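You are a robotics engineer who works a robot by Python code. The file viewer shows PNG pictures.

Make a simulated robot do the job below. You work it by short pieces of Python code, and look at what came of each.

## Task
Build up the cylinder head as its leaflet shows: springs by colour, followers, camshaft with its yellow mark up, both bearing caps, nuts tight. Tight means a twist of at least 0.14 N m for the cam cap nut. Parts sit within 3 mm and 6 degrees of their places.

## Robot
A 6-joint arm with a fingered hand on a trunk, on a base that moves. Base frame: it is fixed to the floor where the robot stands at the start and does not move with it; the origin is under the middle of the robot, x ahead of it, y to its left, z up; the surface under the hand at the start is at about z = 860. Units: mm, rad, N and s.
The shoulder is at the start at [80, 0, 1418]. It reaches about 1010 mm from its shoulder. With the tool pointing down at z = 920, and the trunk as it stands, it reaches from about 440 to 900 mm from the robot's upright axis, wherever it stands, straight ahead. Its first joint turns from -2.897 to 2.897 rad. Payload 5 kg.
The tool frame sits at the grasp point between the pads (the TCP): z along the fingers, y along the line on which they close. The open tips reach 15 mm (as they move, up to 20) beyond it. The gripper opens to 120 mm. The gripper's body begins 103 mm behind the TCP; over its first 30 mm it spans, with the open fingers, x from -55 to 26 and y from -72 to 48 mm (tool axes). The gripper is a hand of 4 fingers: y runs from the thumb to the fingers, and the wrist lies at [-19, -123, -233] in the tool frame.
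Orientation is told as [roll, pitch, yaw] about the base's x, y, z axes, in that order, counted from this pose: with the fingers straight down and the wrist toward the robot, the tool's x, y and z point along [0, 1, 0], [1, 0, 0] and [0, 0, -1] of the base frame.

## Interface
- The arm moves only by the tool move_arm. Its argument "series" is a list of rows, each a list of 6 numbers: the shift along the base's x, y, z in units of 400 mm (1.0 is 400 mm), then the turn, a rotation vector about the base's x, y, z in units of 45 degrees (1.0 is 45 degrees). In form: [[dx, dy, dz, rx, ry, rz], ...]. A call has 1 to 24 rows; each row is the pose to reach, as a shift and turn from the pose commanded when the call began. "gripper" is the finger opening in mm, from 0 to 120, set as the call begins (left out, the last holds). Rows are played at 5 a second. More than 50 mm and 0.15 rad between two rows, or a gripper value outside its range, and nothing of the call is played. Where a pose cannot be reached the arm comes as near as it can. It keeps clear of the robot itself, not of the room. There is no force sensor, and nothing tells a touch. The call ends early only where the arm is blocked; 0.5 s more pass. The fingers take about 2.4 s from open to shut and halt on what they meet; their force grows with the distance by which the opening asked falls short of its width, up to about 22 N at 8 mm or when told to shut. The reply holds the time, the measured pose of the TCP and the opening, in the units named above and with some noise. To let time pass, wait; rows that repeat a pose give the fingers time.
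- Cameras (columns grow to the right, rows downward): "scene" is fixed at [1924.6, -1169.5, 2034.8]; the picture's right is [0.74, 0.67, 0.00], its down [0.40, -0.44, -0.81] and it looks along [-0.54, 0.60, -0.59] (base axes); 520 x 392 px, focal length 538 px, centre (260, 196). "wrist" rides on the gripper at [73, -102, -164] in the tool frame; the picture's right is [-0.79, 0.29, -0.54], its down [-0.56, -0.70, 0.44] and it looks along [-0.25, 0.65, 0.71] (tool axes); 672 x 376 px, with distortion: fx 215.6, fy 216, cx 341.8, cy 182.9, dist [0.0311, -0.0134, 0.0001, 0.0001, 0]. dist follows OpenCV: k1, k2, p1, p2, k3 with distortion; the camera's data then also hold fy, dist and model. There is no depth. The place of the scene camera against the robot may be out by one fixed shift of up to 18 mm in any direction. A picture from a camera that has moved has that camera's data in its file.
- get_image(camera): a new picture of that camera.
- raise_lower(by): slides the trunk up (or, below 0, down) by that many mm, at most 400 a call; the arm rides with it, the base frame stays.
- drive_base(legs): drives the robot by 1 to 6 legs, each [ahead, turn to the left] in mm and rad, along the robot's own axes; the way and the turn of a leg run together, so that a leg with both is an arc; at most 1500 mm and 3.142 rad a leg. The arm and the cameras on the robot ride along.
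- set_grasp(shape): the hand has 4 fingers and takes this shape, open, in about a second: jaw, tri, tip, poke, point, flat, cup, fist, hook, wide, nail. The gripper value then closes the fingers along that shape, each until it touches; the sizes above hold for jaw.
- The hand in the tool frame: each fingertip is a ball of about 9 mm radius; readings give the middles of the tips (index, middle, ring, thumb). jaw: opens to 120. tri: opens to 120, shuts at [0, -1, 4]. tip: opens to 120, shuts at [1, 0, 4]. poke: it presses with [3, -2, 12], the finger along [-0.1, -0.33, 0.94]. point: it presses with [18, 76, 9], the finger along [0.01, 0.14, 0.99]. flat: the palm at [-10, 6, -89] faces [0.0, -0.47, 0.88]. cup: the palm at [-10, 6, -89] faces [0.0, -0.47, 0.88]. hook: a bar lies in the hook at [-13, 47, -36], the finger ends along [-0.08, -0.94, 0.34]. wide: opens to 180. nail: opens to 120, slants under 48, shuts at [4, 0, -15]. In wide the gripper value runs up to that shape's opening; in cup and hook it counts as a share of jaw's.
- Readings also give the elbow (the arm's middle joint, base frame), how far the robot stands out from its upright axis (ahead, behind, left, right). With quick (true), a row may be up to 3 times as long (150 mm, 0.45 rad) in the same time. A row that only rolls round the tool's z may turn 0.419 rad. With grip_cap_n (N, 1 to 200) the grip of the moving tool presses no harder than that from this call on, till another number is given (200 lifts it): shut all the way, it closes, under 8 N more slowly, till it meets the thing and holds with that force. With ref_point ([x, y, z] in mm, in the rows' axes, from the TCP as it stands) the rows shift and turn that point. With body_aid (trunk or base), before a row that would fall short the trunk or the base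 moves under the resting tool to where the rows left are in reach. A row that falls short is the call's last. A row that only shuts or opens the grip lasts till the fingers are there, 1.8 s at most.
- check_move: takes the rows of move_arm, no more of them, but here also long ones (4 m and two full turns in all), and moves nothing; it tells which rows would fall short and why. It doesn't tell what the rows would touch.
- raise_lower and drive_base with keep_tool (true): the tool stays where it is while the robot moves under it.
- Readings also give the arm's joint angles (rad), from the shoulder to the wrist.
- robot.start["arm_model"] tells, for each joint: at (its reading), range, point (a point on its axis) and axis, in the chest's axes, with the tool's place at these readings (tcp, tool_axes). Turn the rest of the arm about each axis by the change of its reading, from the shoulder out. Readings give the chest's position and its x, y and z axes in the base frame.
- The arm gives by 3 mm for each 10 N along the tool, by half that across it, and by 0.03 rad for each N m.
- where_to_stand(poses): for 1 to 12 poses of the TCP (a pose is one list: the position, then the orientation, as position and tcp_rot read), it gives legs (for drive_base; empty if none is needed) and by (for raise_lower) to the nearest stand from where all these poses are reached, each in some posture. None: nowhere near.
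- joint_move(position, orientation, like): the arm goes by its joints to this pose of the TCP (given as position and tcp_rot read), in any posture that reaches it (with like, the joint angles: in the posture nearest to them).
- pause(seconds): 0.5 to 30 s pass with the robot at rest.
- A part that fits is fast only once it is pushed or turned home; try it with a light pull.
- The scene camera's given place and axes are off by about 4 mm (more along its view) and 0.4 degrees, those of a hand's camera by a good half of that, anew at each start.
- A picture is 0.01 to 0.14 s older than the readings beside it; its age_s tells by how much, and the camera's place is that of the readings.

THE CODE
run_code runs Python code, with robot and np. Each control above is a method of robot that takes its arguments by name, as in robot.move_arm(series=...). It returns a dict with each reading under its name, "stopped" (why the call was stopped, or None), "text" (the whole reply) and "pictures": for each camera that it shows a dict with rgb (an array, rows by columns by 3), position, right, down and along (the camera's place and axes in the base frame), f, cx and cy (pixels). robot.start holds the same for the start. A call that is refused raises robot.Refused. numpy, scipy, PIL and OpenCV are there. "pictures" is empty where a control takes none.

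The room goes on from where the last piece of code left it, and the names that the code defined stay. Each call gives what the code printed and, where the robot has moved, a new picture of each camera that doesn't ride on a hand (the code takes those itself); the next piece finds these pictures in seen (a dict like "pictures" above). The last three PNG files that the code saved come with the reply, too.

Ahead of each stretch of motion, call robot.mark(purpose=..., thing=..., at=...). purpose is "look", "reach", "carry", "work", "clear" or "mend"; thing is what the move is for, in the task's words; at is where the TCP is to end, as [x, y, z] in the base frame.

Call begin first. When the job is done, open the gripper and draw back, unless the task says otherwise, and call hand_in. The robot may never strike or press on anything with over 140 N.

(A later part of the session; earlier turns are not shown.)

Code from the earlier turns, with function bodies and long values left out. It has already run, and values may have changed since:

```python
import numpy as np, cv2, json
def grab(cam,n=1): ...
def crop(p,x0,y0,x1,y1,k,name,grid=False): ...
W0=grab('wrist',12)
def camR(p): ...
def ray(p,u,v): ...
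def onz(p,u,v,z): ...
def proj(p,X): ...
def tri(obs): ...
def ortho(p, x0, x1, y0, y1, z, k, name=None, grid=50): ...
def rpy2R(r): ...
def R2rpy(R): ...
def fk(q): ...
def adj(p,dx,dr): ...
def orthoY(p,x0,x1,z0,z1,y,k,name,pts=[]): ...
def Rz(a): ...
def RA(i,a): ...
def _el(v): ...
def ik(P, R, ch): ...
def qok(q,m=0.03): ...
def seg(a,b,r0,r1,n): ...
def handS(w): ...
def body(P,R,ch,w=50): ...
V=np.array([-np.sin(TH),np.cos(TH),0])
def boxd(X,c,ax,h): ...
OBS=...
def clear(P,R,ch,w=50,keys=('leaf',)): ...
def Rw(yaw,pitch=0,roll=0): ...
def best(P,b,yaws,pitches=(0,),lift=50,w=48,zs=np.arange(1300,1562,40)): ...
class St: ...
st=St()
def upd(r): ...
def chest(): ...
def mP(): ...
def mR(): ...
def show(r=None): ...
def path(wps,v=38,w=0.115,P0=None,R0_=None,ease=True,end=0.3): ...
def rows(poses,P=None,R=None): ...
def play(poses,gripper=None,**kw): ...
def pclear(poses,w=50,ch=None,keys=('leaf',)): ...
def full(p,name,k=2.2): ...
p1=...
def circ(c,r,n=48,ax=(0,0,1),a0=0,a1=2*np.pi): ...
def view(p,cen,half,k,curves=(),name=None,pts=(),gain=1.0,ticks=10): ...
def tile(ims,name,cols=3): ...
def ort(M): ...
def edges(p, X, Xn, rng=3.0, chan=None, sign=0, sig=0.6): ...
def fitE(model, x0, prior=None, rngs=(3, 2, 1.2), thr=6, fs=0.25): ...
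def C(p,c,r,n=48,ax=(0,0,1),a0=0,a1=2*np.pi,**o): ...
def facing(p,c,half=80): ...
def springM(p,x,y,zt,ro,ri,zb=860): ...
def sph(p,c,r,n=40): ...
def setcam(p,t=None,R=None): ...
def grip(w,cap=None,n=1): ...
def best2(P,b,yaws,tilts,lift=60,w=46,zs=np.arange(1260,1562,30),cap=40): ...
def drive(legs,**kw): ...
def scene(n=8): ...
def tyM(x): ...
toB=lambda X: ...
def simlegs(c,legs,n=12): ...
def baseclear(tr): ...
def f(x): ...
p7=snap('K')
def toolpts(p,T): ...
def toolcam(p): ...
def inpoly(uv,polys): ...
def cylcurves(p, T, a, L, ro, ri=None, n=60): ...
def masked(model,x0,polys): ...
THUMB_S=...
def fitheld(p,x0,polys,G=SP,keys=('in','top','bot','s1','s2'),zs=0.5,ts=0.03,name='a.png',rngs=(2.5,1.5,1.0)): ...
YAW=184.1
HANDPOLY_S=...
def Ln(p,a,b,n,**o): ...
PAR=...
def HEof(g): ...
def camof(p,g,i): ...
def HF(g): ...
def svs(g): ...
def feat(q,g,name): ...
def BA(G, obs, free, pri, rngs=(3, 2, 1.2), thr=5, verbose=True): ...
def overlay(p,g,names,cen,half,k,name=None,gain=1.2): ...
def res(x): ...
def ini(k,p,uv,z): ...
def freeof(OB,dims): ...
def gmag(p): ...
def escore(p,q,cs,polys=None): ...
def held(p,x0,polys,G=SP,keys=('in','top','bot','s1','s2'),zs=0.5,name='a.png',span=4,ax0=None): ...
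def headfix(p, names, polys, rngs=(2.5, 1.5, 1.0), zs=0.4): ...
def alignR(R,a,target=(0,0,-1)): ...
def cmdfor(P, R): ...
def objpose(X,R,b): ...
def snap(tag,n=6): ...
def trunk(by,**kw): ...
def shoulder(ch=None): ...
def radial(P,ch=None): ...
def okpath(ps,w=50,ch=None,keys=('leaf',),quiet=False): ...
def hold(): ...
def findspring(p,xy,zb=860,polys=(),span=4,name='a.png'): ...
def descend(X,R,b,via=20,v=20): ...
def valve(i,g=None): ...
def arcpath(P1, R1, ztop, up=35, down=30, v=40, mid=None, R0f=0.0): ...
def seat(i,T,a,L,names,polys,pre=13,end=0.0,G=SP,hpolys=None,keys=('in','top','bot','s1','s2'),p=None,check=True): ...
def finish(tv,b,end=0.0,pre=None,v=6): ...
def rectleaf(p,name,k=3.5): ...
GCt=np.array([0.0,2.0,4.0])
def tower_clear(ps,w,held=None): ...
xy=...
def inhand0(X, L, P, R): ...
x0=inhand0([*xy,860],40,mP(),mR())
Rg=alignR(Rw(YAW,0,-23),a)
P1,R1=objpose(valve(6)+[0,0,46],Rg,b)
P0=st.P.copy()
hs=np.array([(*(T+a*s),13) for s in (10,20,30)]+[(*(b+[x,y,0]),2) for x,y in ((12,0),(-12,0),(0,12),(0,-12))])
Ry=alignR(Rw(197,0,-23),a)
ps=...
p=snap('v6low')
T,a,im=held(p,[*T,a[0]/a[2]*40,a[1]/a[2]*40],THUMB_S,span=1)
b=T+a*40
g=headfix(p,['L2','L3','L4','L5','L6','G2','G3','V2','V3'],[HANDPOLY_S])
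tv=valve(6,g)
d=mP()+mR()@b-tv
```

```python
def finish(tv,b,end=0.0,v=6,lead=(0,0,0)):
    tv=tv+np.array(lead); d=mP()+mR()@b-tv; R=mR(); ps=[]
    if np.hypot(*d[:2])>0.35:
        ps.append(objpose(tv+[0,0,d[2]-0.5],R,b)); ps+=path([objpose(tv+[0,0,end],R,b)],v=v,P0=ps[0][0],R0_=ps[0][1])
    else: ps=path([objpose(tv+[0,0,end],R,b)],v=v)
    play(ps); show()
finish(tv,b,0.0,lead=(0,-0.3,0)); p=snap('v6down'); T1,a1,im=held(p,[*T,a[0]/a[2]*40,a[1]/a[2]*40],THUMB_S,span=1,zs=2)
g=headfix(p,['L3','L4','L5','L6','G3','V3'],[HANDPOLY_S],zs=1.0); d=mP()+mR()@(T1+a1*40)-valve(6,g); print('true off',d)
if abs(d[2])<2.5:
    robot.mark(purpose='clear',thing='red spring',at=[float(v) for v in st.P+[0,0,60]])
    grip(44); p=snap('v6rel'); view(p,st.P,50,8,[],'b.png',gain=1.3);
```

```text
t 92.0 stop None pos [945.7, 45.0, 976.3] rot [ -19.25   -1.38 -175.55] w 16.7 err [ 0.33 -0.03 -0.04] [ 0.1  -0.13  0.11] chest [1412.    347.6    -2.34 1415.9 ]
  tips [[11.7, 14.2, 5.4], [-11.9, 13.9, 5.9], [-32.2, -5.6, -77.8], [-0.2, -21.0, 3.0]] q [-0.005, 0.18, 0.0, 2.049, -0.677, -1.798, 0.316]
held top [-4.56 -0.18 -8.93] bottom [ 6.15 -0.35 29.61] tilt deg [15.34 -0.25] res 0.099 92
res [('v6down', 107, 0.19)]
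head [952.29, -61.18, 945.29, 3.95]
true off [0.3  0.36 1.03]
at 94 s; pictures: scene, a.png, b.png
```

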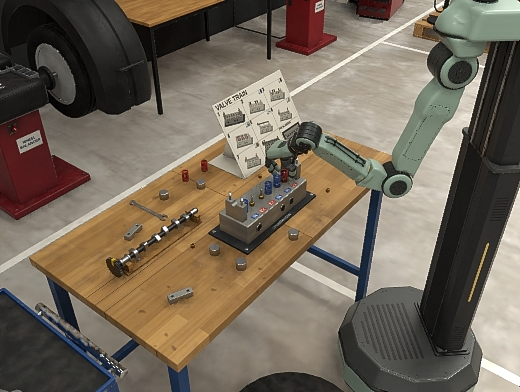

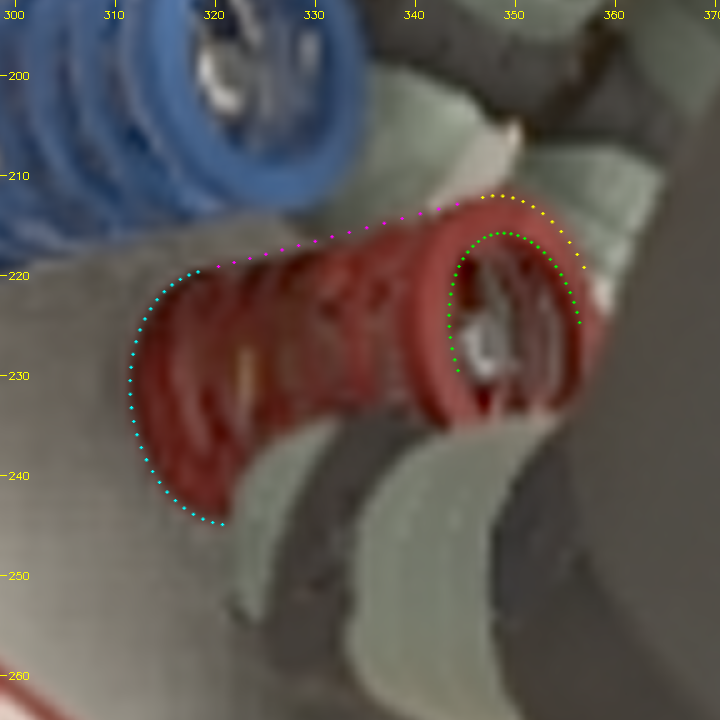

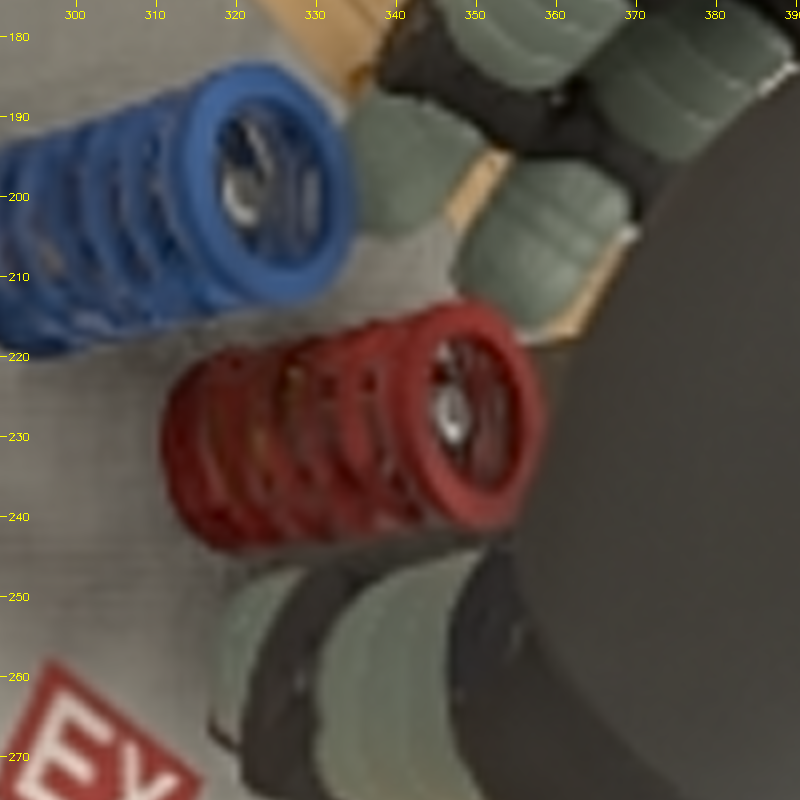

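```python
PI={p['tag']:p for p in st.pics}
top=tri([(p7,479.5,301),(PI['v4hover'],484.5,73.6),(PI['v5hover'],455.9,61.8),(PI['v6hover'],453.1,63.6),(W0,211.1,342.5)]); bot_=tri([(p7,337.5,347),(PI['v6hover'],313,159.5),(W0,240.5,246.5)]); print(top,bot_)
_b=bot_[0];_t=top[0];_e=(_t-_b)/np.linalg.norm(_t-_b);_e-=V*(_e@V);_n=np.cross(V,_e); print('v of corners',_b@V,_t@V)
OBS['leaf']=((_b+_t)/2+V*211-_n*np.sign(_n[2])*2,[_e,V,_n],np.array([152,212,4.]))
print('R2',tri([(PI['v4hover'],347.5,104),(PI['v5hover'],329.5,96.5),(p1,337,372)]))
def handS(w):
    h=w/2+9; S=[]
    for x in (11,-11):
        S+=seg([x,h,4],[x,h*0.55+38,-28],10,11,3)+seg([x,h*0.55+38,-28],[x-4,38,-85],11,13,4)
    S+=[(-35,20,-42,11),(-34,-5,-50,10),(-36,32,-65,11),(-36,36,-85,13)]
    S+=seg([0,-h,4],[3,-h*0.5-35,-45],10,12,4)+seg([3,-h*0.5-35,-45],[5,-50,-110],13,22,4)
    for x in (4,-34): S+=seg([x,25,-100],[x,-55,-150],24,28,4)
    S+=seg([-19,-65,-158],[-19,-123,-233],42,45,4)
    S+=[(73,-102,-164,24),(50,-105,-185,20)]
    return np.array(S)
R1p=np.array([PAR['R1x'],PAR['R1y'],886.]); c=chest()
for ro in (0,-8,-12,-16):
    print(ro,[(y,max((min(round(clear(R1p+[0,0,h]-Rw(y,0,ro)@GCt,Rw(y,0,ro),(*c[:3],z),46)) for h in (0,25,45)),z) for z in range(1260,1421,20))) for y in (150,160,170,180,190,200)])
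```

```text
(array([ 605.3 ,   38.13, 1125.76]), [[-0.9, -0.3], [-0.3, -0.1], [0.5, -0.1], [0.5, -0.2], [-0.9, -0.1]]) (array([755.5 ,  49.07, 867.73]), [[-0.2, 0.5], [0.5, 0.6], [0.6, 0.9]])
v of corners -5.075686305388515 -5.243419735937931
R2 (array([ 589.01, -101.88,  896.73]), [[1.9, 0.7], [-1.1, 2.0], [5.2, 6.5]])
0 [(150, (4, 1280)), (160, (-3, 1340)), (170, (-9, 1360)), (180, (-15, 1380)), (190, (-26, 1400)), (200, (-36, 1400))]
-8 [(150, (-999, 1420)), (160, (-999, 1420)), (170, (10, 1300)), (180, (5, 1340)), (190, (-4, 1380)), (200, (-14, 1400))]
-12 [(150, (-999, 1420)), (160, (-999, 1420)), (170, (20, 1260)), (180, (14, 1320)), (190, (7, 1360)), (200, (-3, 1380))]
-16 [(150, (-999, 1420)), (160, (-999, 1420)), (170, (-999, 1420)), (180, (24, 1300)), (190, (18, 1340)), (200, (8, 1380))]
at 94 s; pictures: none, as the robot has not moved
```

```python
R2p=np.array([585.,-102.,886.])
for nm,X in (('R1',R1p),('R2',R2p)):
  for ro,pi in ((0,0),(-16,0),(12,0),(0,8)):
    o=[]
    for y in range(160,235,5):
        R=Rw(y,pi,ro); q=ik(X-R@GCt,R,(*c[:3],1300))
        if q is not None: o.append((y,round(q[3],2),round(clear(X-R@GCt,R,(*c[:3],1300),46))))
    print(nm,ro,pi,[tuple(map(float,a)) for a in o])
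Rb=Rw(184,0,-17); P0=st.P.copy(); Ph=R1p-Rb@GCt+[4,-14,46]
ps=path([(P0+[0,0,45],None),(P0+[-30,-25,72],Rw(184,0,-18)),((780,-45,1062),Rb),(Ph+[0,0,115],Rb)]); print(tower_clear(ps,48),pclear(ps,48)); okpath(ps,48)
print([round(clear(Ph+[0,0,115-d],Rb,(*c[:3],c[3]-d),48)) for d in range(0,116,23)],ik(R1p-Rb@GCt,Rb,(*c[:3],c[3]-115)))
```

```text
R1 0 0 [(160.0, 0.56, 7.0), (165.0, 0.65, 1.0), (170.0, 0.71, -5.0), (175.0, 0.75, -10.0), (180.0, 0.78, -15.0), (185.0, 0.8, -20.0), (190.0, 0.81, -26.0), (195.0, 0.81, -31.0), (200.0, 0.8, -36.0), (205.0, 0.78, -41.0), (210.0, 0.75, -38.0), (215.0, 0.7, -35.0), (220.0, 0.64, -36.0), (225.0, 0.56, -41.0), (230.0, 0.42, -47.0)]
R1 -16 0 [(180.0, 0.34, 28.0), (185.0, 0.53, 23.0), (190.0, 0.64, 18.0), (195.0, 0.71, 13.0), (200.0, 0.77, 8.0), (205.0, 0.81, 1.0), (210.0, 0.84, -5.0), (215.0, 0.85, -11.0), (220.0, 0.86, -17.0), (225.0, 0.86, -24.0), (230.0, 0.85, -29.0)]
R1 12 0 [(160.0, 0.89, -22.0), (165.0, 0.91, -29.0), (170.0, 0.92, -32.0), (175.0, 0.92, -38.0), (180.0, 0.91, -41.0), (185.0, 0.89, -45.0), (190.0, 0.86, -43.0), (195.0, 0.82, -38.0), (200.0, 0.76, -33.0), (205.0, 0.69, -39.0), (210.0, 0.59, -46.0), (215.0, 0.43, -41.0)]
R1 0 8 [(175.0, 0.34, -11.0), (180.0, 0.4, -15.0), (185.0, 0.42, -18.0), (190.0, 0.43, -23.0), (195.0, 0.42, -28.0), (200.0, 0.38, -33.0), (205.0, 0.29, -38.0)]
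R2 0 0 []
R2 -16 0 []
R2 12 0 [(170.0, 0.37, 60.0), (175.0, 0.41, 54.0), (180.0, 0.42, 45.0), (185.0, 0.39, 37.0), (190.0, 0.29, 29.0)]
R2 0 8 []
[10, 13, 36, 61, 80, 101, 112, 130, 154, 181, 210, 235, 253, 261] [84, 88, 100, 110, 119, 127, 124, 102, 81, 66, 51, 38, 34, 31]
rows 14 clear 31 q4min 0.58 q6min -1.94 maxdq 0.2
[31, 35, 34, 36, 38, 38] [ 0.32  1.11  0.    0.47 -0.54 -1.1   0.45]
at 94 s; pictures: none, as the robot has not moved
```

```python
robot.mark(purpose='reach',thing='red spring',at=[float(v) for v in R1p])
play(ps,gripper=46); show(); trunk(-115)
p=snap('R1hover'); full(p,'b.png'); xy=findspring(p,R1p)
```

```text
t 96.8 stop None pos [598.8, -22.2, 1052.0] rot [ -17.3    -0.06 -176.01] w 45.2 err [ 2.06 -0.95  1.17] [ 0.3   0.08 -0.01] chest [1411.8   347.6    -2.34 1415.9 ]
  tips [[11.3, 31.7, 5.6], [-11.0, 31.8, 4.2], [-33.8, -7.8, -66.4], [0.0, -32.9, 3.4]] q [0.295, 1.105, 0.0, 0.611, -0.522, -1.236, 0.391]
t 98.9 stop None pos [599.5, -22.3, 936.8] rot [ -17.25   -0.23 -176.07] w 45.2 err [ 2.76 -1.05 -0.93] [ 0.23  0.25 -0.07] chest [1413.4   346.4    -2.34 1302.8 ]
  tips [[11.3, 31.7, 5.6], [-11.0, 31.8, 4.2], [-33.8, -7.8, -66.4], [0.0, -32.9, 3.4]] q [0.295, 1.105, 0.0, 0.609, -0.522, -1.232, 0.393]
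spring [590.57  -6.46] shift [-0.1  -0.23] 0.11 119
at 99 s; pictures: scene, b.png, a.png
```

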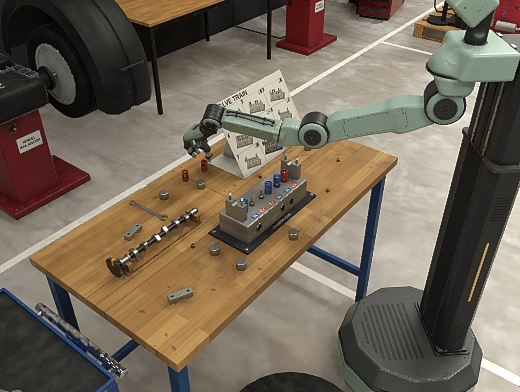

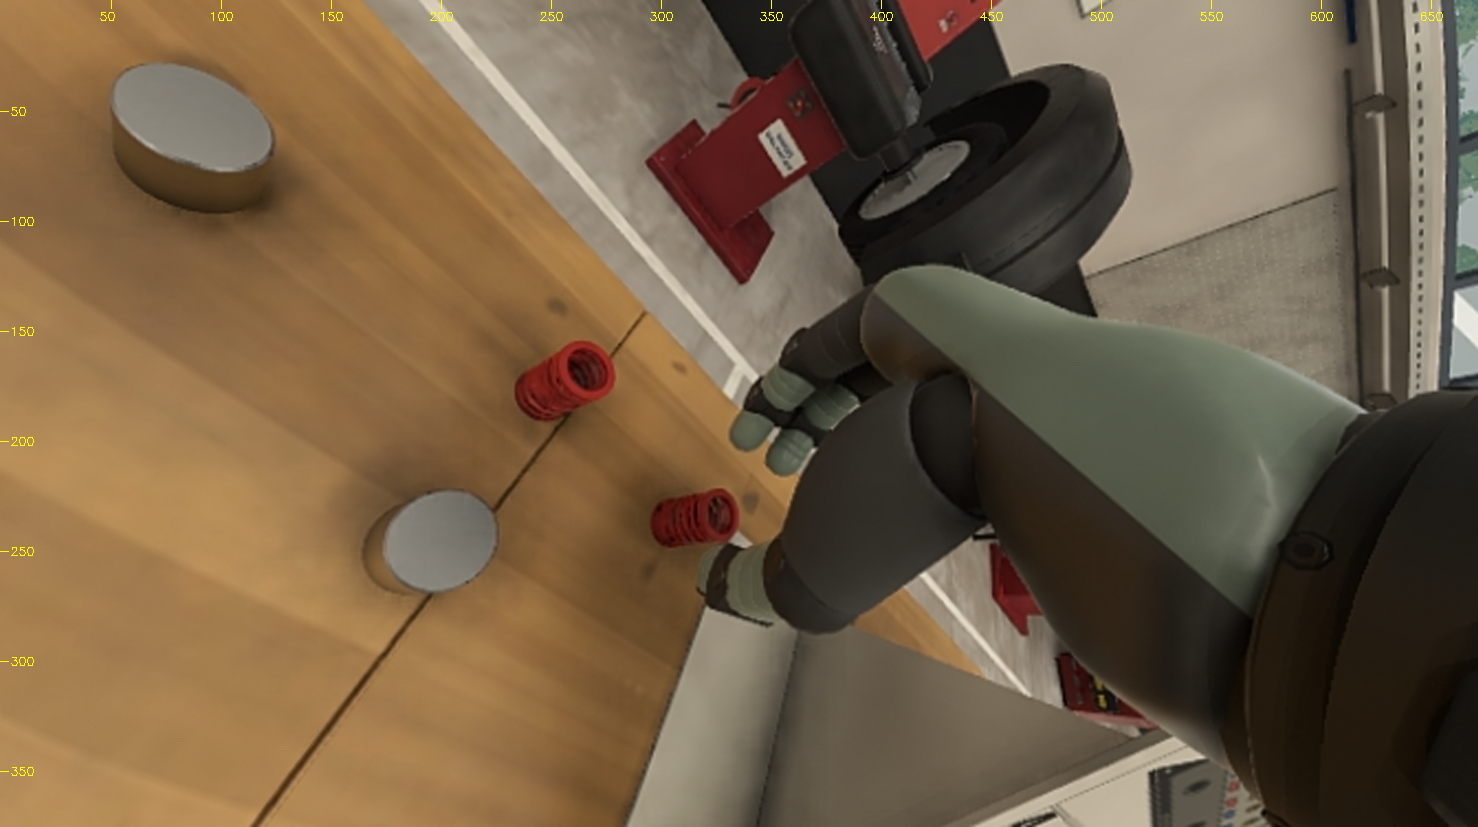

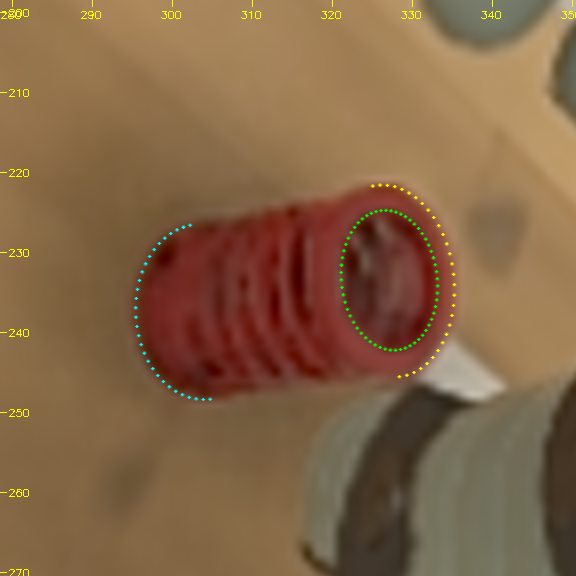

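```python
xy2=findspring(p,R2p,name=None); R2p[:2]=xy2
descend([*xy,886],mR(),GCt,via=24); show()
grip(0,6); show(); p=snap('R1held'); x0=inhand0([*xy,860],40,mP(),mR()); T,a,im=held(p,x0,THUMB_S,name='a.png')
robot.mark(purpose='carry',thing='red spring',at=[954,-82,976])
P0=st.P.copy(); ps=path([(P0+[1,-3,20],None),(P0+[10,-22,50],None)],v=25); assert okpath(ps,20); play(ps)
trunk(115)
b=T+a*40; Rg=alignR(Rw(YAW,0,-17),a); P1,R1=objpose(valve(3)+[0,0,46],Rg,b)
ps=path([((760,-60,1058),R1),(P1+[-40,0,26],R1),(P1,R1)]); hs=np.array([(*(T+a*s),13) for s in (10,20,30)]); tc=tower_clear(ps,20,hs); print(tc)
if okpath(ps,20) and min(tc)>4:
    play(ps); show(); p=snap('v3hover'); full(p,'b.png')
    T,a,im=held(p,[*T,a[0]/a[2]*40-1,a[1]/a[2]*40],THUMB_S,span=3)
```

```text
spring [ 587.48 -102.69] shift [ 2.48 -0.69] 0.1 120
t 100.3 stop None pos [591.5, -7.5, 887.6] rot [ -16.79    0.11 -176.01] w 45.2 err [ 1.6  -1.04 -3.14] [-0.2  -0.13 -0.01] chest [1413.    346.2    -2.34 1302.8 ]
  tips [[11.3, 31.7, 5.6], [-11.0, 31.8, 4.2], [-33.8, -7.8, -66.4], [0.0, -32.9, 3.4]] q [0.319, 1.121, 0.0, 0.44, -0.538, -1.087, 0.454]
t 101.8 stop None pos [591.7, -7.4, 887.3] rot [ -16.79    0.11 -176.01] w 18.6 err [ 1.8  -0.94 -3.44] [-0.2  -0.13 -0.01] chest [1413.    346.2    -2.34 1302.8 ]
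  tips [[11.1, 14.9, 4.6], [-10.6, 17.1, 4.4], [-32.2, -8.4, -67.0], [-0.3, -23.5, 3.2]] q [0.319, 1.119, 0.0, 0.442, -0.538, -1.089, 0.452]
held top [ -5.21  -1.49 -11.78] bottom [ 5.72 -1.52 26.7 ] tilt deg [15.66 -0.04] res 0.095 90
rows 5 clear 26 q4min 0.45 q6min -1.23 maxdq 0.05
t 105.2 stop None pos [601.5, -28.2, 1053.3] rot [ -16.79    0.23 -176.01] w 18.4 err [ 1.6   0.26 -1.04] [-0.2  -0.24 -0.01] chest [1412.1   346.6    -2.34 1416.4 ]
  tips [[11.1, 14.9, 4.6], [-12.2, 16.8, 4.0], [-33.1, -5.6, -77.5], [0.7, -22.4, 3.1]] q [0.288, 1.112, 0.0, 0.607, -0.517, -1.241, 0.396]
[249, 229, 203, 180, 157, 131, 106, 86, 74, 65, 51, 44]
rows 12 clear 40 q4min 0.71 q6min -1.91 maxdq 0.19
t 108.1 stop None pos [953.0, -83.7, 1020.4] rot [ -16.04   -0.29 -175.73] w 18.5 err [ 1.82 -0.3   0.01] [-0.03  0.02  0.16] chest [1412.8   346.     -2.34 1416.4 ]
  tips [[10.8, 13.6, 4.9], [-12.2, 16.8, 4.0], [-32.8, -5.3, -77.6], [-1.4, -22.2, 2.5]] q [-0.171, 0.433, 0.0, 1.827, -0.703, -1.906, 0.445]
held top [ -5.5   -0.83 -11.88] bottom [ 4.61 -1.41 26.82] tilt deg [14.48 -0.83] res 0.108 85
at 108 s; pictures: scene, b.png, a.png
```

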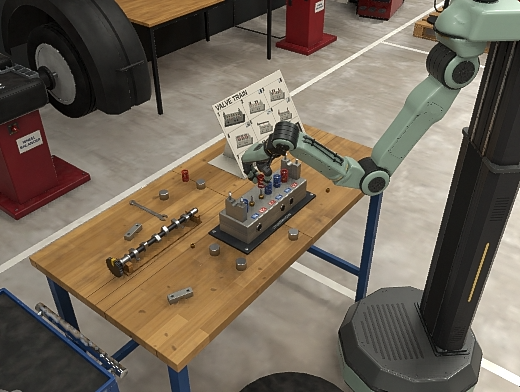

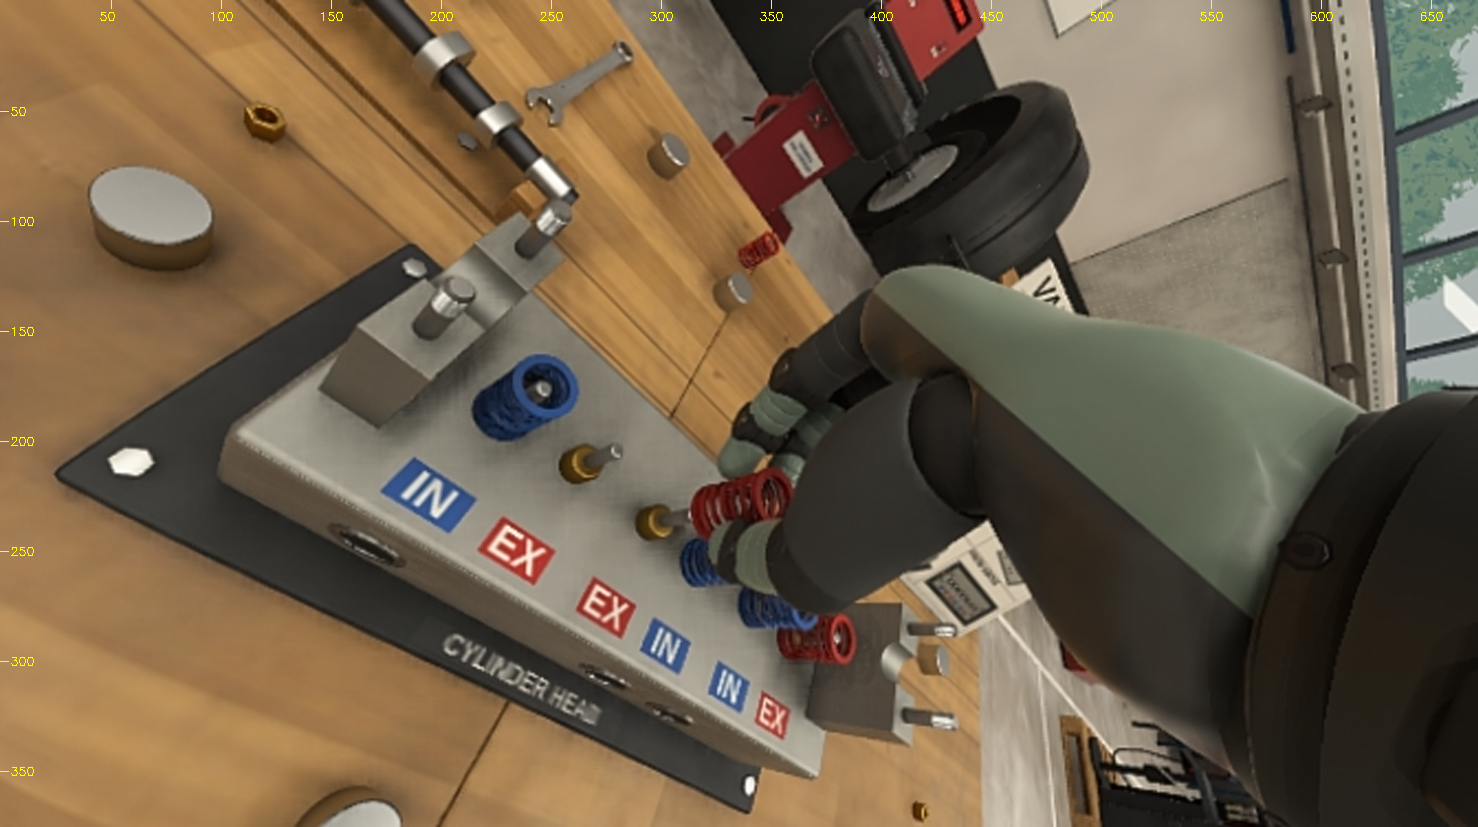

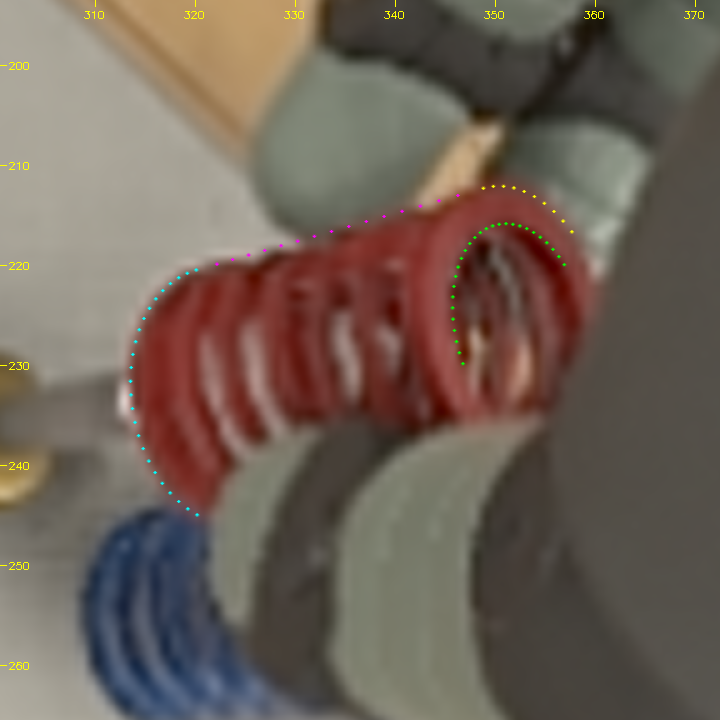

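```python
def sl(T,a): return [*T,a[0]/a[2]*40,a[1]/a[2]*40]
def place_spring(i,T,a,n1,n2,thing):
    tv,b=seat(i,T,a,40,n1,[HANDPOLY_S],pre=14)
    p=snap(f'v{i}low'); T,a,im=held(p,sl(T,a),THUMB_S,span=1,name=None); b=T+a*40
    g=headfix(p,n2,[HANDPOLY_S]); tv=valve(i,g); d=mP()+mR()@b-tv; print('by picture',d)
    if np.hypot(*d[:2])>3.5: return False
    finish(tv,b,0.0); p=snap(f'v{i}down'); T1,a1,im=held(p,sl(T,a),THUMB_S,span=1,zs=2)
    g=headfix(p,n2,[HANDPOLY_S],zs=1.0); d=mP()+mR()@(T1+a1*40)-valve(i,g); print('true off',d)
    if abs(d[2])>2.5: return False
    robot.mark(purpose='clear',thing=thing,at=[float(v) for v in st.P+[0,0,60]])
    grip(44); p=snap(f'v{i}rel'); view(p,st.P,50,8,[],'b.png',gain=1.3); return True
print(place_spring(3,T,a,['L1','L2','L3','L4','L5','G2','G3','V2','T-','S-+'],['L1','L2','L3','L4','L5','G2','V2'],'red spring'))
for ro,pi in ((12,0),(8,0),(0,-6),(0,-10),(6,-5)):
    o=[]
    for y in range(165,230,5):
        R=Rw(y,pi,ro); q=ik(R2p-R@GCt,R,(*chest()[:3],1290))
        if q is not None: o.append((y,round(q[3],2),round(clear(R2p-R@GCt,R,(*chest()[:3],1290),46))))
    print(ro,pi,[tuple(map(float,a)) for a in o])
```

```text
res [('v3hover', 204, 0.17)]
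head [952.38, -61.78, 945.55, 3.99]
off at hover [ 0.28  1.1  47.79]
off at pre [ 0.59  0.72 13.11]
held top [ -5.45  -1.3  -11.99] bottom [ 4.74 -1.34 26.7 ] tilt deg [14.59 -0.06] res 0.124 89
res [('v3low', 126, 0.11)]
head [953.53, -60.5, 945.64, 3.89]
by picture [-0.58 -0.72 13.11]
t 110.9 stop None pos [953.4, -82.4, 974.3] rot [ -14.44   -0.8  -175.78] w 17.8 err [1.71 0.7  0.74] [-0.23 -0.02  0.12] chest [1412.6   346.     -2.34 1416.4 ]
  tips [[10.8, 13.6, 4.9], [-12.2, 16.8, 4.0], [-32.8, -5.3, -77.6], [0.8, -22.7, 2.8]] q [-0.168, 0.361, 0.0, 1.785, -0.668, -1.801, 0.539]
held top [ -6.23  -0.   -10.69] bottom [ 4.69 -0.86 27.78] tilt deg [15.64 -1.23] res 0.108 87
res [('v3down', 126, 0.11)]
head [952.17, -60.62, 946.44, 3.91]
true off [ 0.16  0.58 -0.23]
True
12 0 [(165.0, 0.42, 67.0), (170.0, 0.48, 61.0), (175.0, 0.51, 55.0), (180.0, 0.51, 47.0), (185.0, 0.49, 38.0), (190.0, 0.44, 30.0), (195.0, 0.34, 23.0)]
8 0 [(175.0, 0.29, 65.0), (180.0, 0.36, 59.0), (185.0, 0.38, 51.0), (190.0, 0.35, 43.0)]
0 -6 [(180.0, 0.44, 82.0), (185.0, 0.52, 75.0), (190.0, 0.58, 69.0), (195.0, 0.6, 61.0), (200.0, 0.61, 52.0), (205.0, 0.6, 43.0), (210.0, 0.57, 34.0), (215.0, 0.51, 25.0), (220.0, 0.41, 15.0)]
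0 -10 [(175.0, 0.5, 89.0), (180.0, 0.61, 82.0), (185.0, 0.67, 75.0), (190.0, 0.71, 68.0), (195.0, 0.74, 60.0), (200.0, 0.74, 50.0), (205.0, 0.74, 40.0), (210.0, 0.72, 30.0), (215.0, 0.67, 21.0), (220.0, 0.61, 11.0), (225.0, 0.51, 0.0)]
6 -5 [(170.0, 0.44, 79.0), (175.0, 0.53, 72.0), (180.0, 0.58, 66.0), (185.0, 0.61, 59.0), (190.0, 0.62, 50.0), (195.0, 0.61, 41.0), (200.0, 0.58, 32.0), (205.0, 0.53, 24.0), (210.0, 0.44, 14.0)]
at 112 s; pictures: scene, a.png, b.png
```

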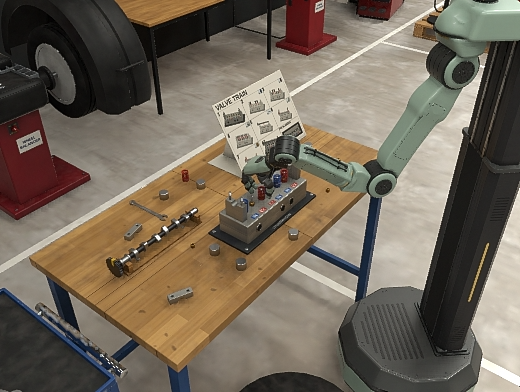

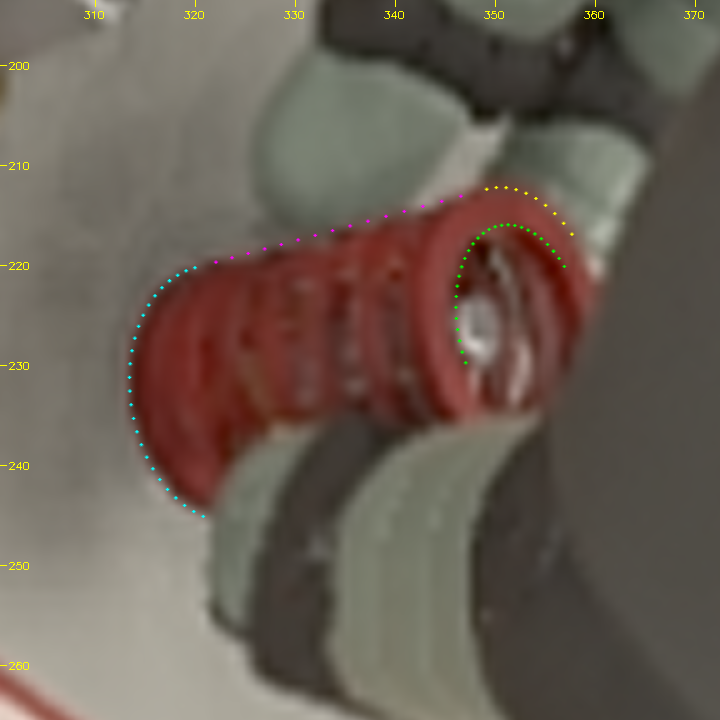

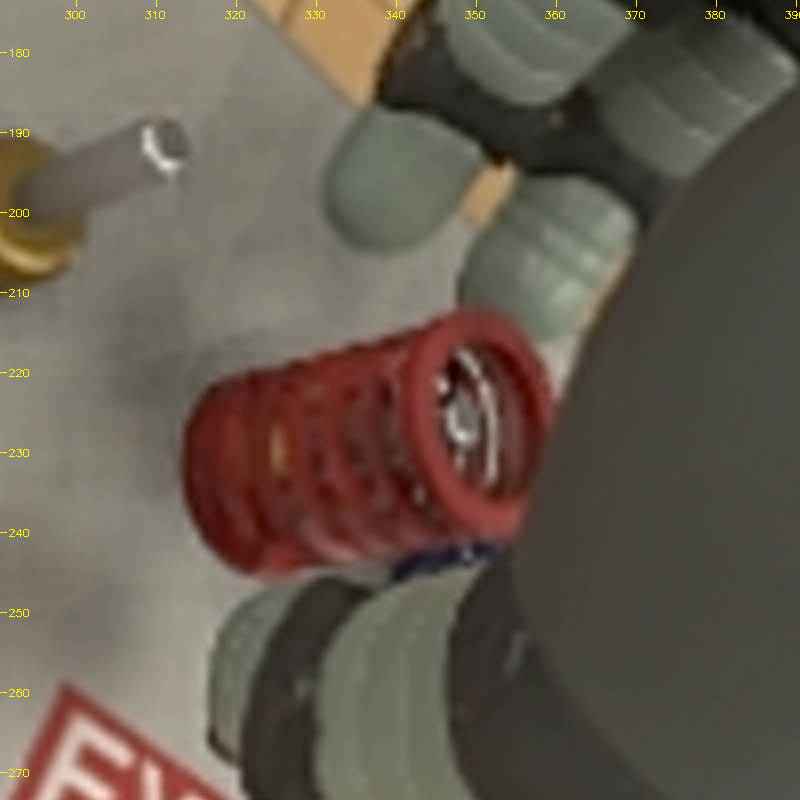

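```python
Rb=Rw(195,-6,0); P0=st.P.copy(); Ph=R2p-Rb@GCt+[0,0,46]
ps=path([(P0+[0,0,42],None),(P0+[-45,-3,70],Rw(185,-1,-12)),((740,-98,1050),Rw(192,-5,-3)),(Ph+[0,0,115],Rb)]); print(tower_clear(ps,48),pclear(ps,48)); c=chest()
print([round(clear(Ph+[0,0,115-d],Rb,(*c[:3],c[3]-d),48)) for d in range(0,116,23)],ik(R2p-Rb@GCt,Rb,(*c[:3],c[3]-115)))
robot.mark(purpose='reach',thing='red spring',at=[float(v) for v in R2p])
if okpath(ps,48):
    play(ps,gripper=46); show(); trunk(-115)
    p=snap('R2hover'); full(p,'b.png'); xy=findspring(p,R2p)
```

```text
[25, 51, 76, 84, 86, 98, 119, 147, 178, 203, 229, 247, 255] [106, 110, 117, 122, 126, 129, 133, 124, 108, 94, 87, 84, 83]
[83, 74, 70, 68, 65, 63] [ 0.32  1.05  0.    0.56 -0.2  -0.88  0.29]
rows 13 clear 83 q4min 0.7 q6min -1.88 maxdq 0.2
t 115.5 stop None pos [589.9, -103.1, 1052.4] rot [  -0.06   -5.9  -164.73] w 45.5 err [ 0.09 -1.03  1.63] [ 0.08 -0.08  0.27] chest [1412.6   346.2    -2.34 1416.4 ]
  tips [[11.4, 31.1, 5.3], [-12.2, 32.4, 5.1], [-33.8, -8.3, -64.8], [0.6, -33.9, 3.1]] q [0.316, 1.045, 0.0, 0.714, -0.18, -1.03, 0.257]
t 117.4 stop None pos [590.5, -102.5, 936.8] rot [  -0.06   -6.02 -164.73] w 45.5 err [ 0.69 -0.43  0.63] [0.05 0.03 0.27] chest [1412.3   346.     -2.34 1301.8 ]
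  tips [[11.4, 31.1, 5.3], [-12.2, 32.4, 5.1], [-33.8, -8.3, -64.8], [0.6, -33.9, 3.1]] q [0.314, 1.042, 0.0, 0.719, -0.18, -1.031, 0.257]
spring [ 586.04 -102.15] shift [-1.45  0.54] 0.1 117
at 117 s; pictures: scene, b.png, a.png
```

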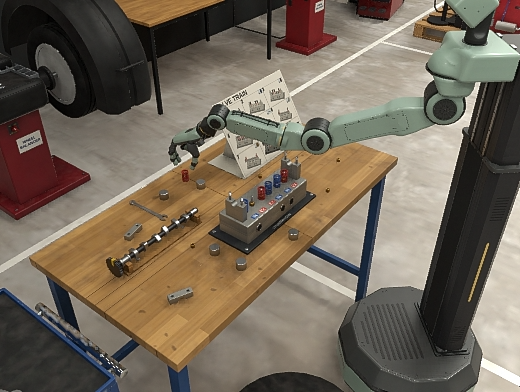

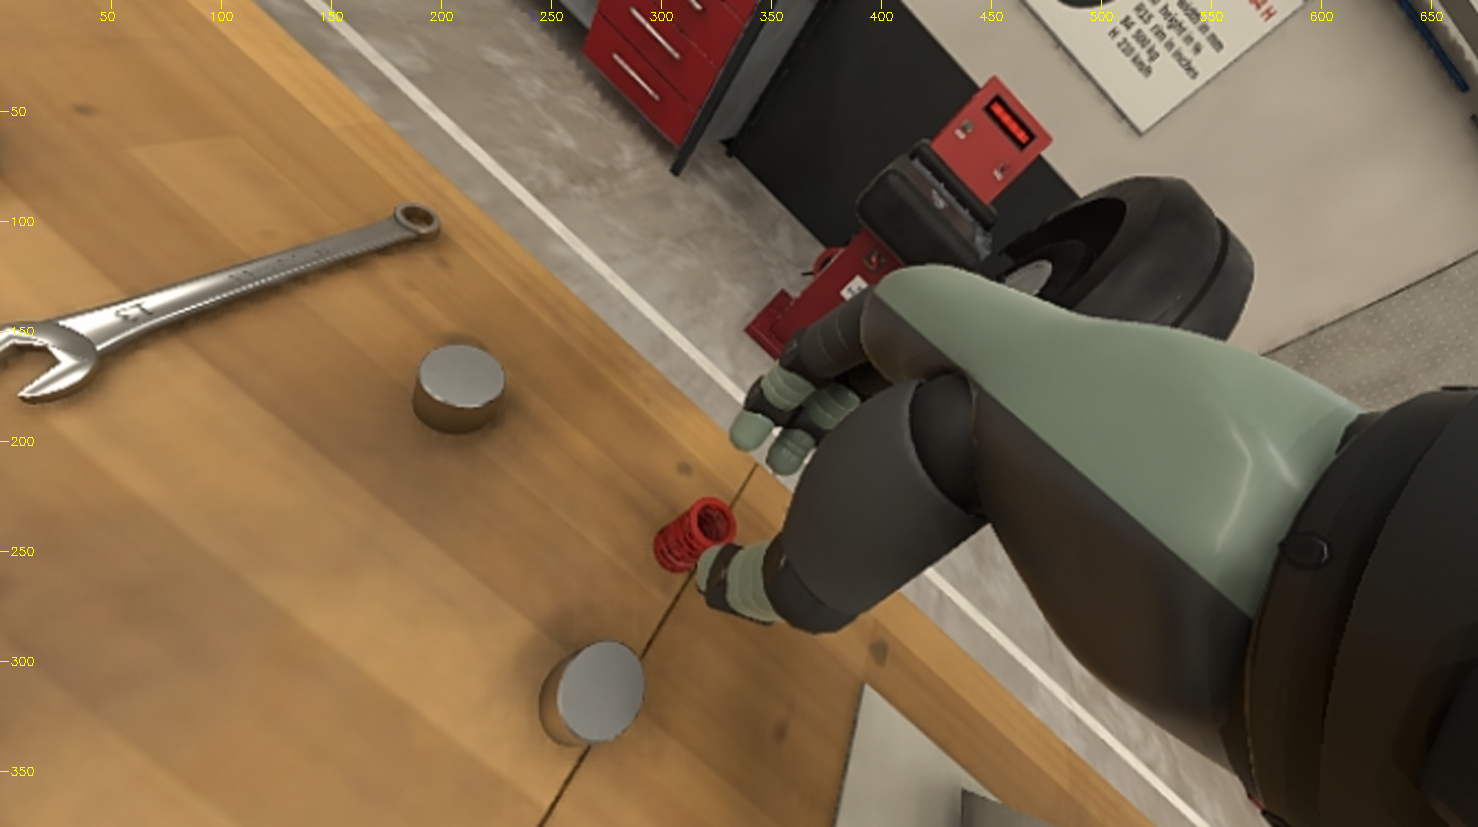

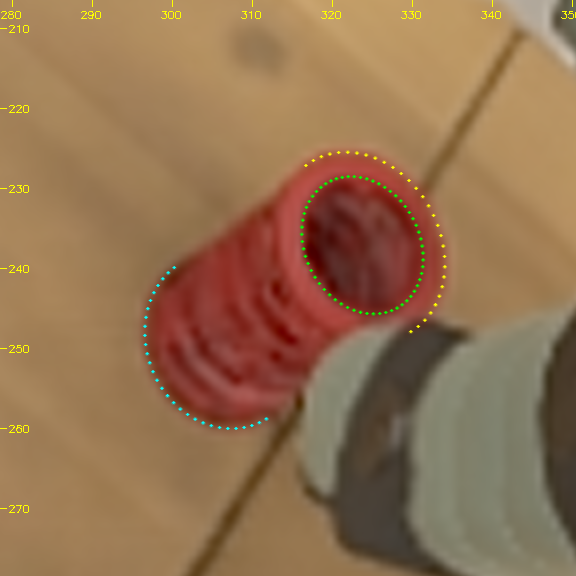

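```python
descend([*xy,886],mR(),GCt,via=24); show()
grip(0,6); show(); p=snap('R2held'); x0=inhand0([*xy,860],40,mP(),mR()); T,a,im=held(p,x0,THUMB_S,name=None)
robot.mark(purpose='carry',thing='red spring',at=[958,-131,976])
trunk(115)
b=T+a*40; Rg=alignR(Rw(YAW,-6,0),a); P1,R1=objpose(valve(2)+[0,0,46],Rg,b)
ps=path([((680,-110,1040),Rw(192,-6,0)),((820,-124,1052),R1),(P1+[-40,0,24],R1),(P1,R1)]); hs=np.array([(*(T+a*s),13) for s in (10,20,30)]); tc=tower_clear(ps,20,hs); print(tc)
if okpath(ps,20) and min(tc)>4:
    play(ps); show(); p=snap('v2hover'); full(p,'b.png')
    T,a,im=held(p,sl(T,a),THUMB_S,span=3)
```

```text
t 118.8 stop None pos [590.6, -101.1, 888.5] rot [  -0.06   -5.9  -164.73] w 45.5 err [ 2.93 -0.01 -0.64] [ 0.08 -0.08  0.27] chest [1412.    345.8    -2.34 1301.7 ]
  tips [[11.4, 31.1, 5.3], [-12.2, 32.4, 5.1], [-33.8, -8.3, -64.8], [0.6, -33.9, 3.1]] q [0.319, 1.052, 0.0, 0.559, -0.195, -0.883, 0.286]
t 120.7 stop None pos [590.7, -101.2, 888.5] rot [  -0.06   -6.02 -164.73] w 17.6 err [ 3.03 -0.11 -0.64] [0.05 0.03 0.27] chest [1412.1   345.8    -2.34 1301.7 ]
  tips [[12.2, 16.4, 5.3], [-12.1, 16.6, 4.9], [-33.6, -7.3, -70.9], [-0.6, -19.7, 3.0]] q [0.319, 1.052, 0.0, 0.56, -0.195, -0.883, 0.286]
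held top [ -0.18   2.93 -10.8 ] bottom [ 0.23 -1.66 28.93] tilt deg [ 0.58 -6.57] res 0.101 111
t 122.7 stop None pos [588.9, -102.3, 1003.3] rot [  -0.06   -5.9  -164.73] w 15.9 err [ 1.23 -1.21  0.26] [ 0.08 -0.08  0.27] chest [1411.6   346.     -2.34 1415.6 ]
  tips [[12.2, 16.4, 5.3], [-12.3, 15.4, 5.0], [-32.4, -5.6, -75.7], [1.8, -21.0, 3.7]] q [0.318, 1.054, 0.0, 0.555, -0.197, -0.881, 0.288]
[225, 213, 197, 180, 164, 145, 121, 99, 80, 70, 60, 49, 43]
rows 13 clear 73 q4min 0.68 q6min -1.73 maxdq 0.2
t 125.8 stop None pos [961.2, -129.8, 1019.2] rot [  -0.4    -6.65 -175.96] w 17.9 err [ 3.13  0.06 -1.57] [-0.1  -0.03  0.17] chest [1412.1   346.     -2.34 1415.6 ]
  tips [[10.8, 16.2, 5.2], [-12.3, 15.4, 5.0], [-33.1, -4.9, -77.4], [1.6, -19.6, 3.5]] q [-0.201, 0.354, 0.0, 1.92, -0.602, -1.73, 0.665]
held top [  0.04   2.72 -10.89] bottom [ 0.44 -1.23 28.91] tilt deg [ 0.57 -5.66] res 0.113 107
at 126 s; pictures: scene, b.png, a.png
```

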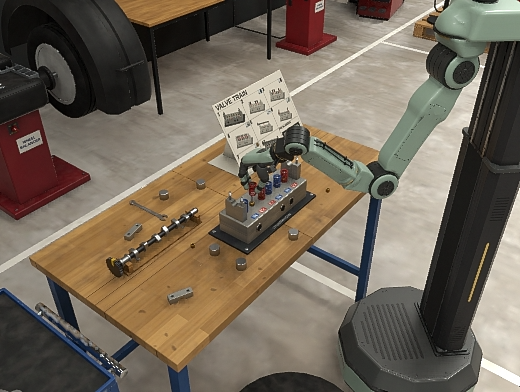

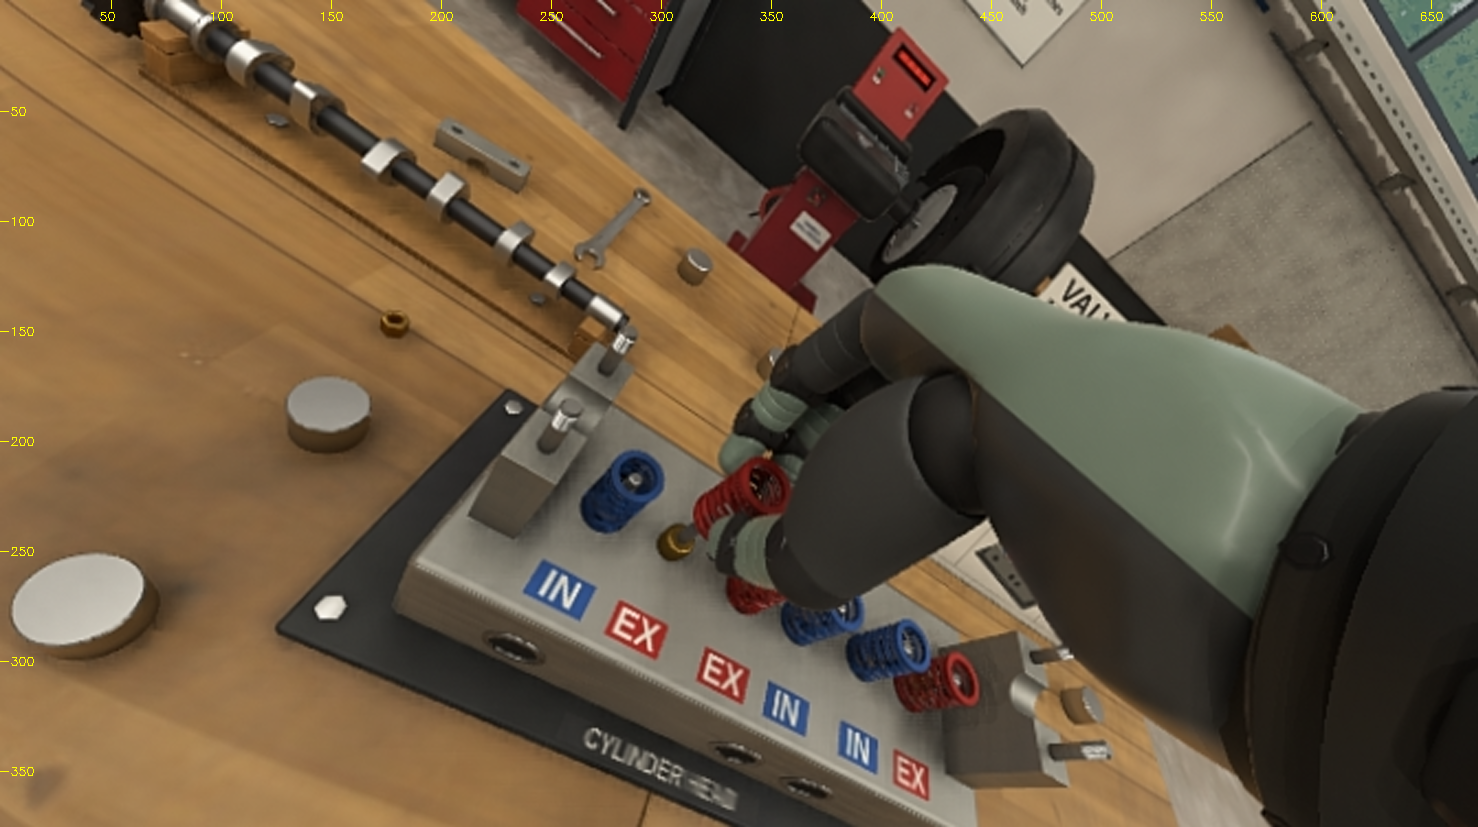

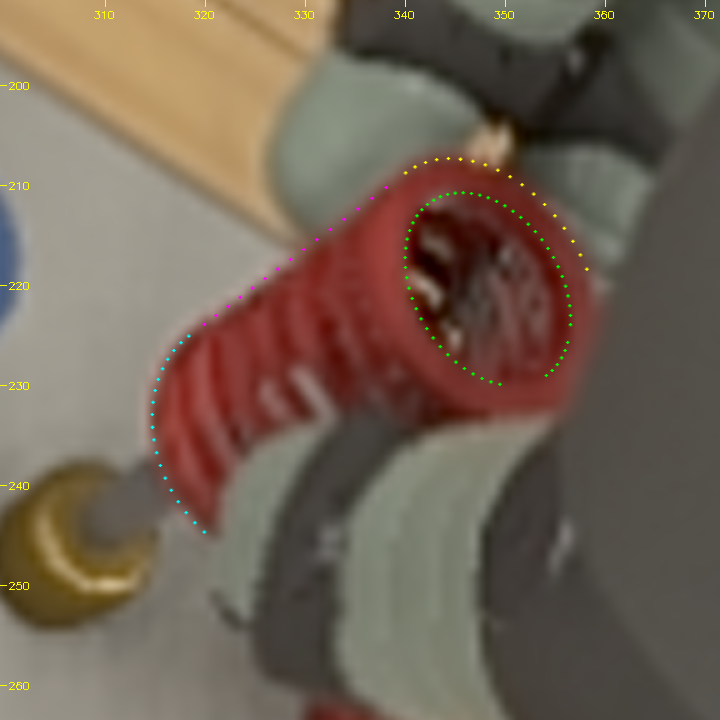

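```python
print(place_spring(2,T,a,['L1','L2','L3','L4','L5','G2','T-','S-+'],['L1','L2','L3','L4','L5','T-','S-+'],'red spring'))
PI={p['tag']:p for p in st.pics}
def folcurves(q,T,a,G,n=40):
    a=np.array(a,float);a/=np.linalg.norm(a); cv=cylcurves(q,np.array(T)+a*G['ch'],a,G['L']-G['ch'],G['ro'],n=n); tp=cylcurves(q,T,a,1,G['rt'],G['rt'],n=n)
    cv['face']=tp['in']; cv['fnear']=tp['near']; cv['ffar']=tp['top']; return cv
OBSF=[('R2hover','F1'),('R2hover','F3'),('R1hover','F1'),('R1hover','F3'),('v2hover','F5'),('v2hover','F6'),('v3hover','F5'),('v1hover','F5'),('v1hover','F6'),('B3hover','F2')]
ims=[]
def fmodel(x):
    G=dict(L=x[0],ro=x[1],rt=x[2],ch=0.8); out=[]
    for j,(t,k) in enumerate(OBSF):
        cv=folcurves(PI[t],[x[3+2*j],x[4+2*j],860+G['L']],[0,0,-1],G); out+=[(PI[t],*cv[m],{}) for m in ('fnear','top','bot','s1','s2')]
    return out
x0=[25,16.5,15.8]+sum([[PAR[k+'x'],PAR[k+'y']] for t,k in OBSF],[])
x,e,n=fitE(fmodel,x0,rngs=(3,2,1.2)); print(x[:3],e,n); print([(t,k,x[3+2*j:5+2*j].round(1).tolist()) for j,(t,k) in enumerate(OBSF)])
cs=fmodel(x)
tile([view(PI[t],[x[3+2*j],x[4+2*j],873],42,6,[c[1] for c in cs[5*j:5*j+5]],gain=1.3) for j,(t,k) in enumerate(OBSF[:6])],'c.png')
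```

```text
res [('v2hover', 171, 0.1)]
head [952.49, -61.81, 945.1, 4.03]
off at hover [ 1.69  1.45 45.23]
off at pre [-0.72  0.15 15.8 ]
held top [  0.02   2.87 -11.05] bottom [ 0.65 -2.25 28.62] tilt deg [ 0.91 -7.34] res 0.104 113
res [('v2low', 163, 0.12)]
head [952.66, -61.39, 945.31, 3.91]
by picture [ 0.31 -0.41 15.78]
t 128.6 stop None pos [958.5, -131.4, 976.1] rot [  -0.46   -5.67 -176.01] w 18.1 err [ 2.91 -0.37  2.32] [-0.22 -0.04  0.11] chest [1412.5   346.8    -2.34 1415.5 ]
  tips [[10.8, 16.2, 5.2], [-10.9, 16.8, 5.0], [-33.1, -4.9, -77.4], [0.5, -19.9, 2.9]] q [-0.19, 0.316, 0.0, 1.836, -0.578, -1.639, 0.726]
held top [  0.14   2.73 -11.02] bottom [ 0.02 -1.96 28.7 ] tilt deg [-0.17 -6.72] res 0.11 116
res [('v2down', 164, 0.15)]
head [953.89, -61.32, 946.75, 3.95]
true off [-1.11 -0.1   0.6 ]
True
[26.62 16.3  15.88] 0.2503310798456472 681
[('R2hover', 'F1', [664.9, -95.7]), ('R2hover', 'F3', [613.7, -230.4]), ('R1hover', 'F1', [666.3, -96.5]), ('R1hover', 'F3', [614.9, -230.7]), ('v2hover', 'F5', [964.4, -313.9]), ('v2hover', 'F6', [1071.7, -305.5]), ('v3hover', 'F5', [963.8, -314.1]), ('v1hover', 'F5', [964.5, -314.5]), ('v1hover', 'F6', [1072.4, -305.8]), ('B3hover', 'F2', [794.9, 386.4])]
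at 130 s; pictures: scene, a.png, b.png, c.png
```

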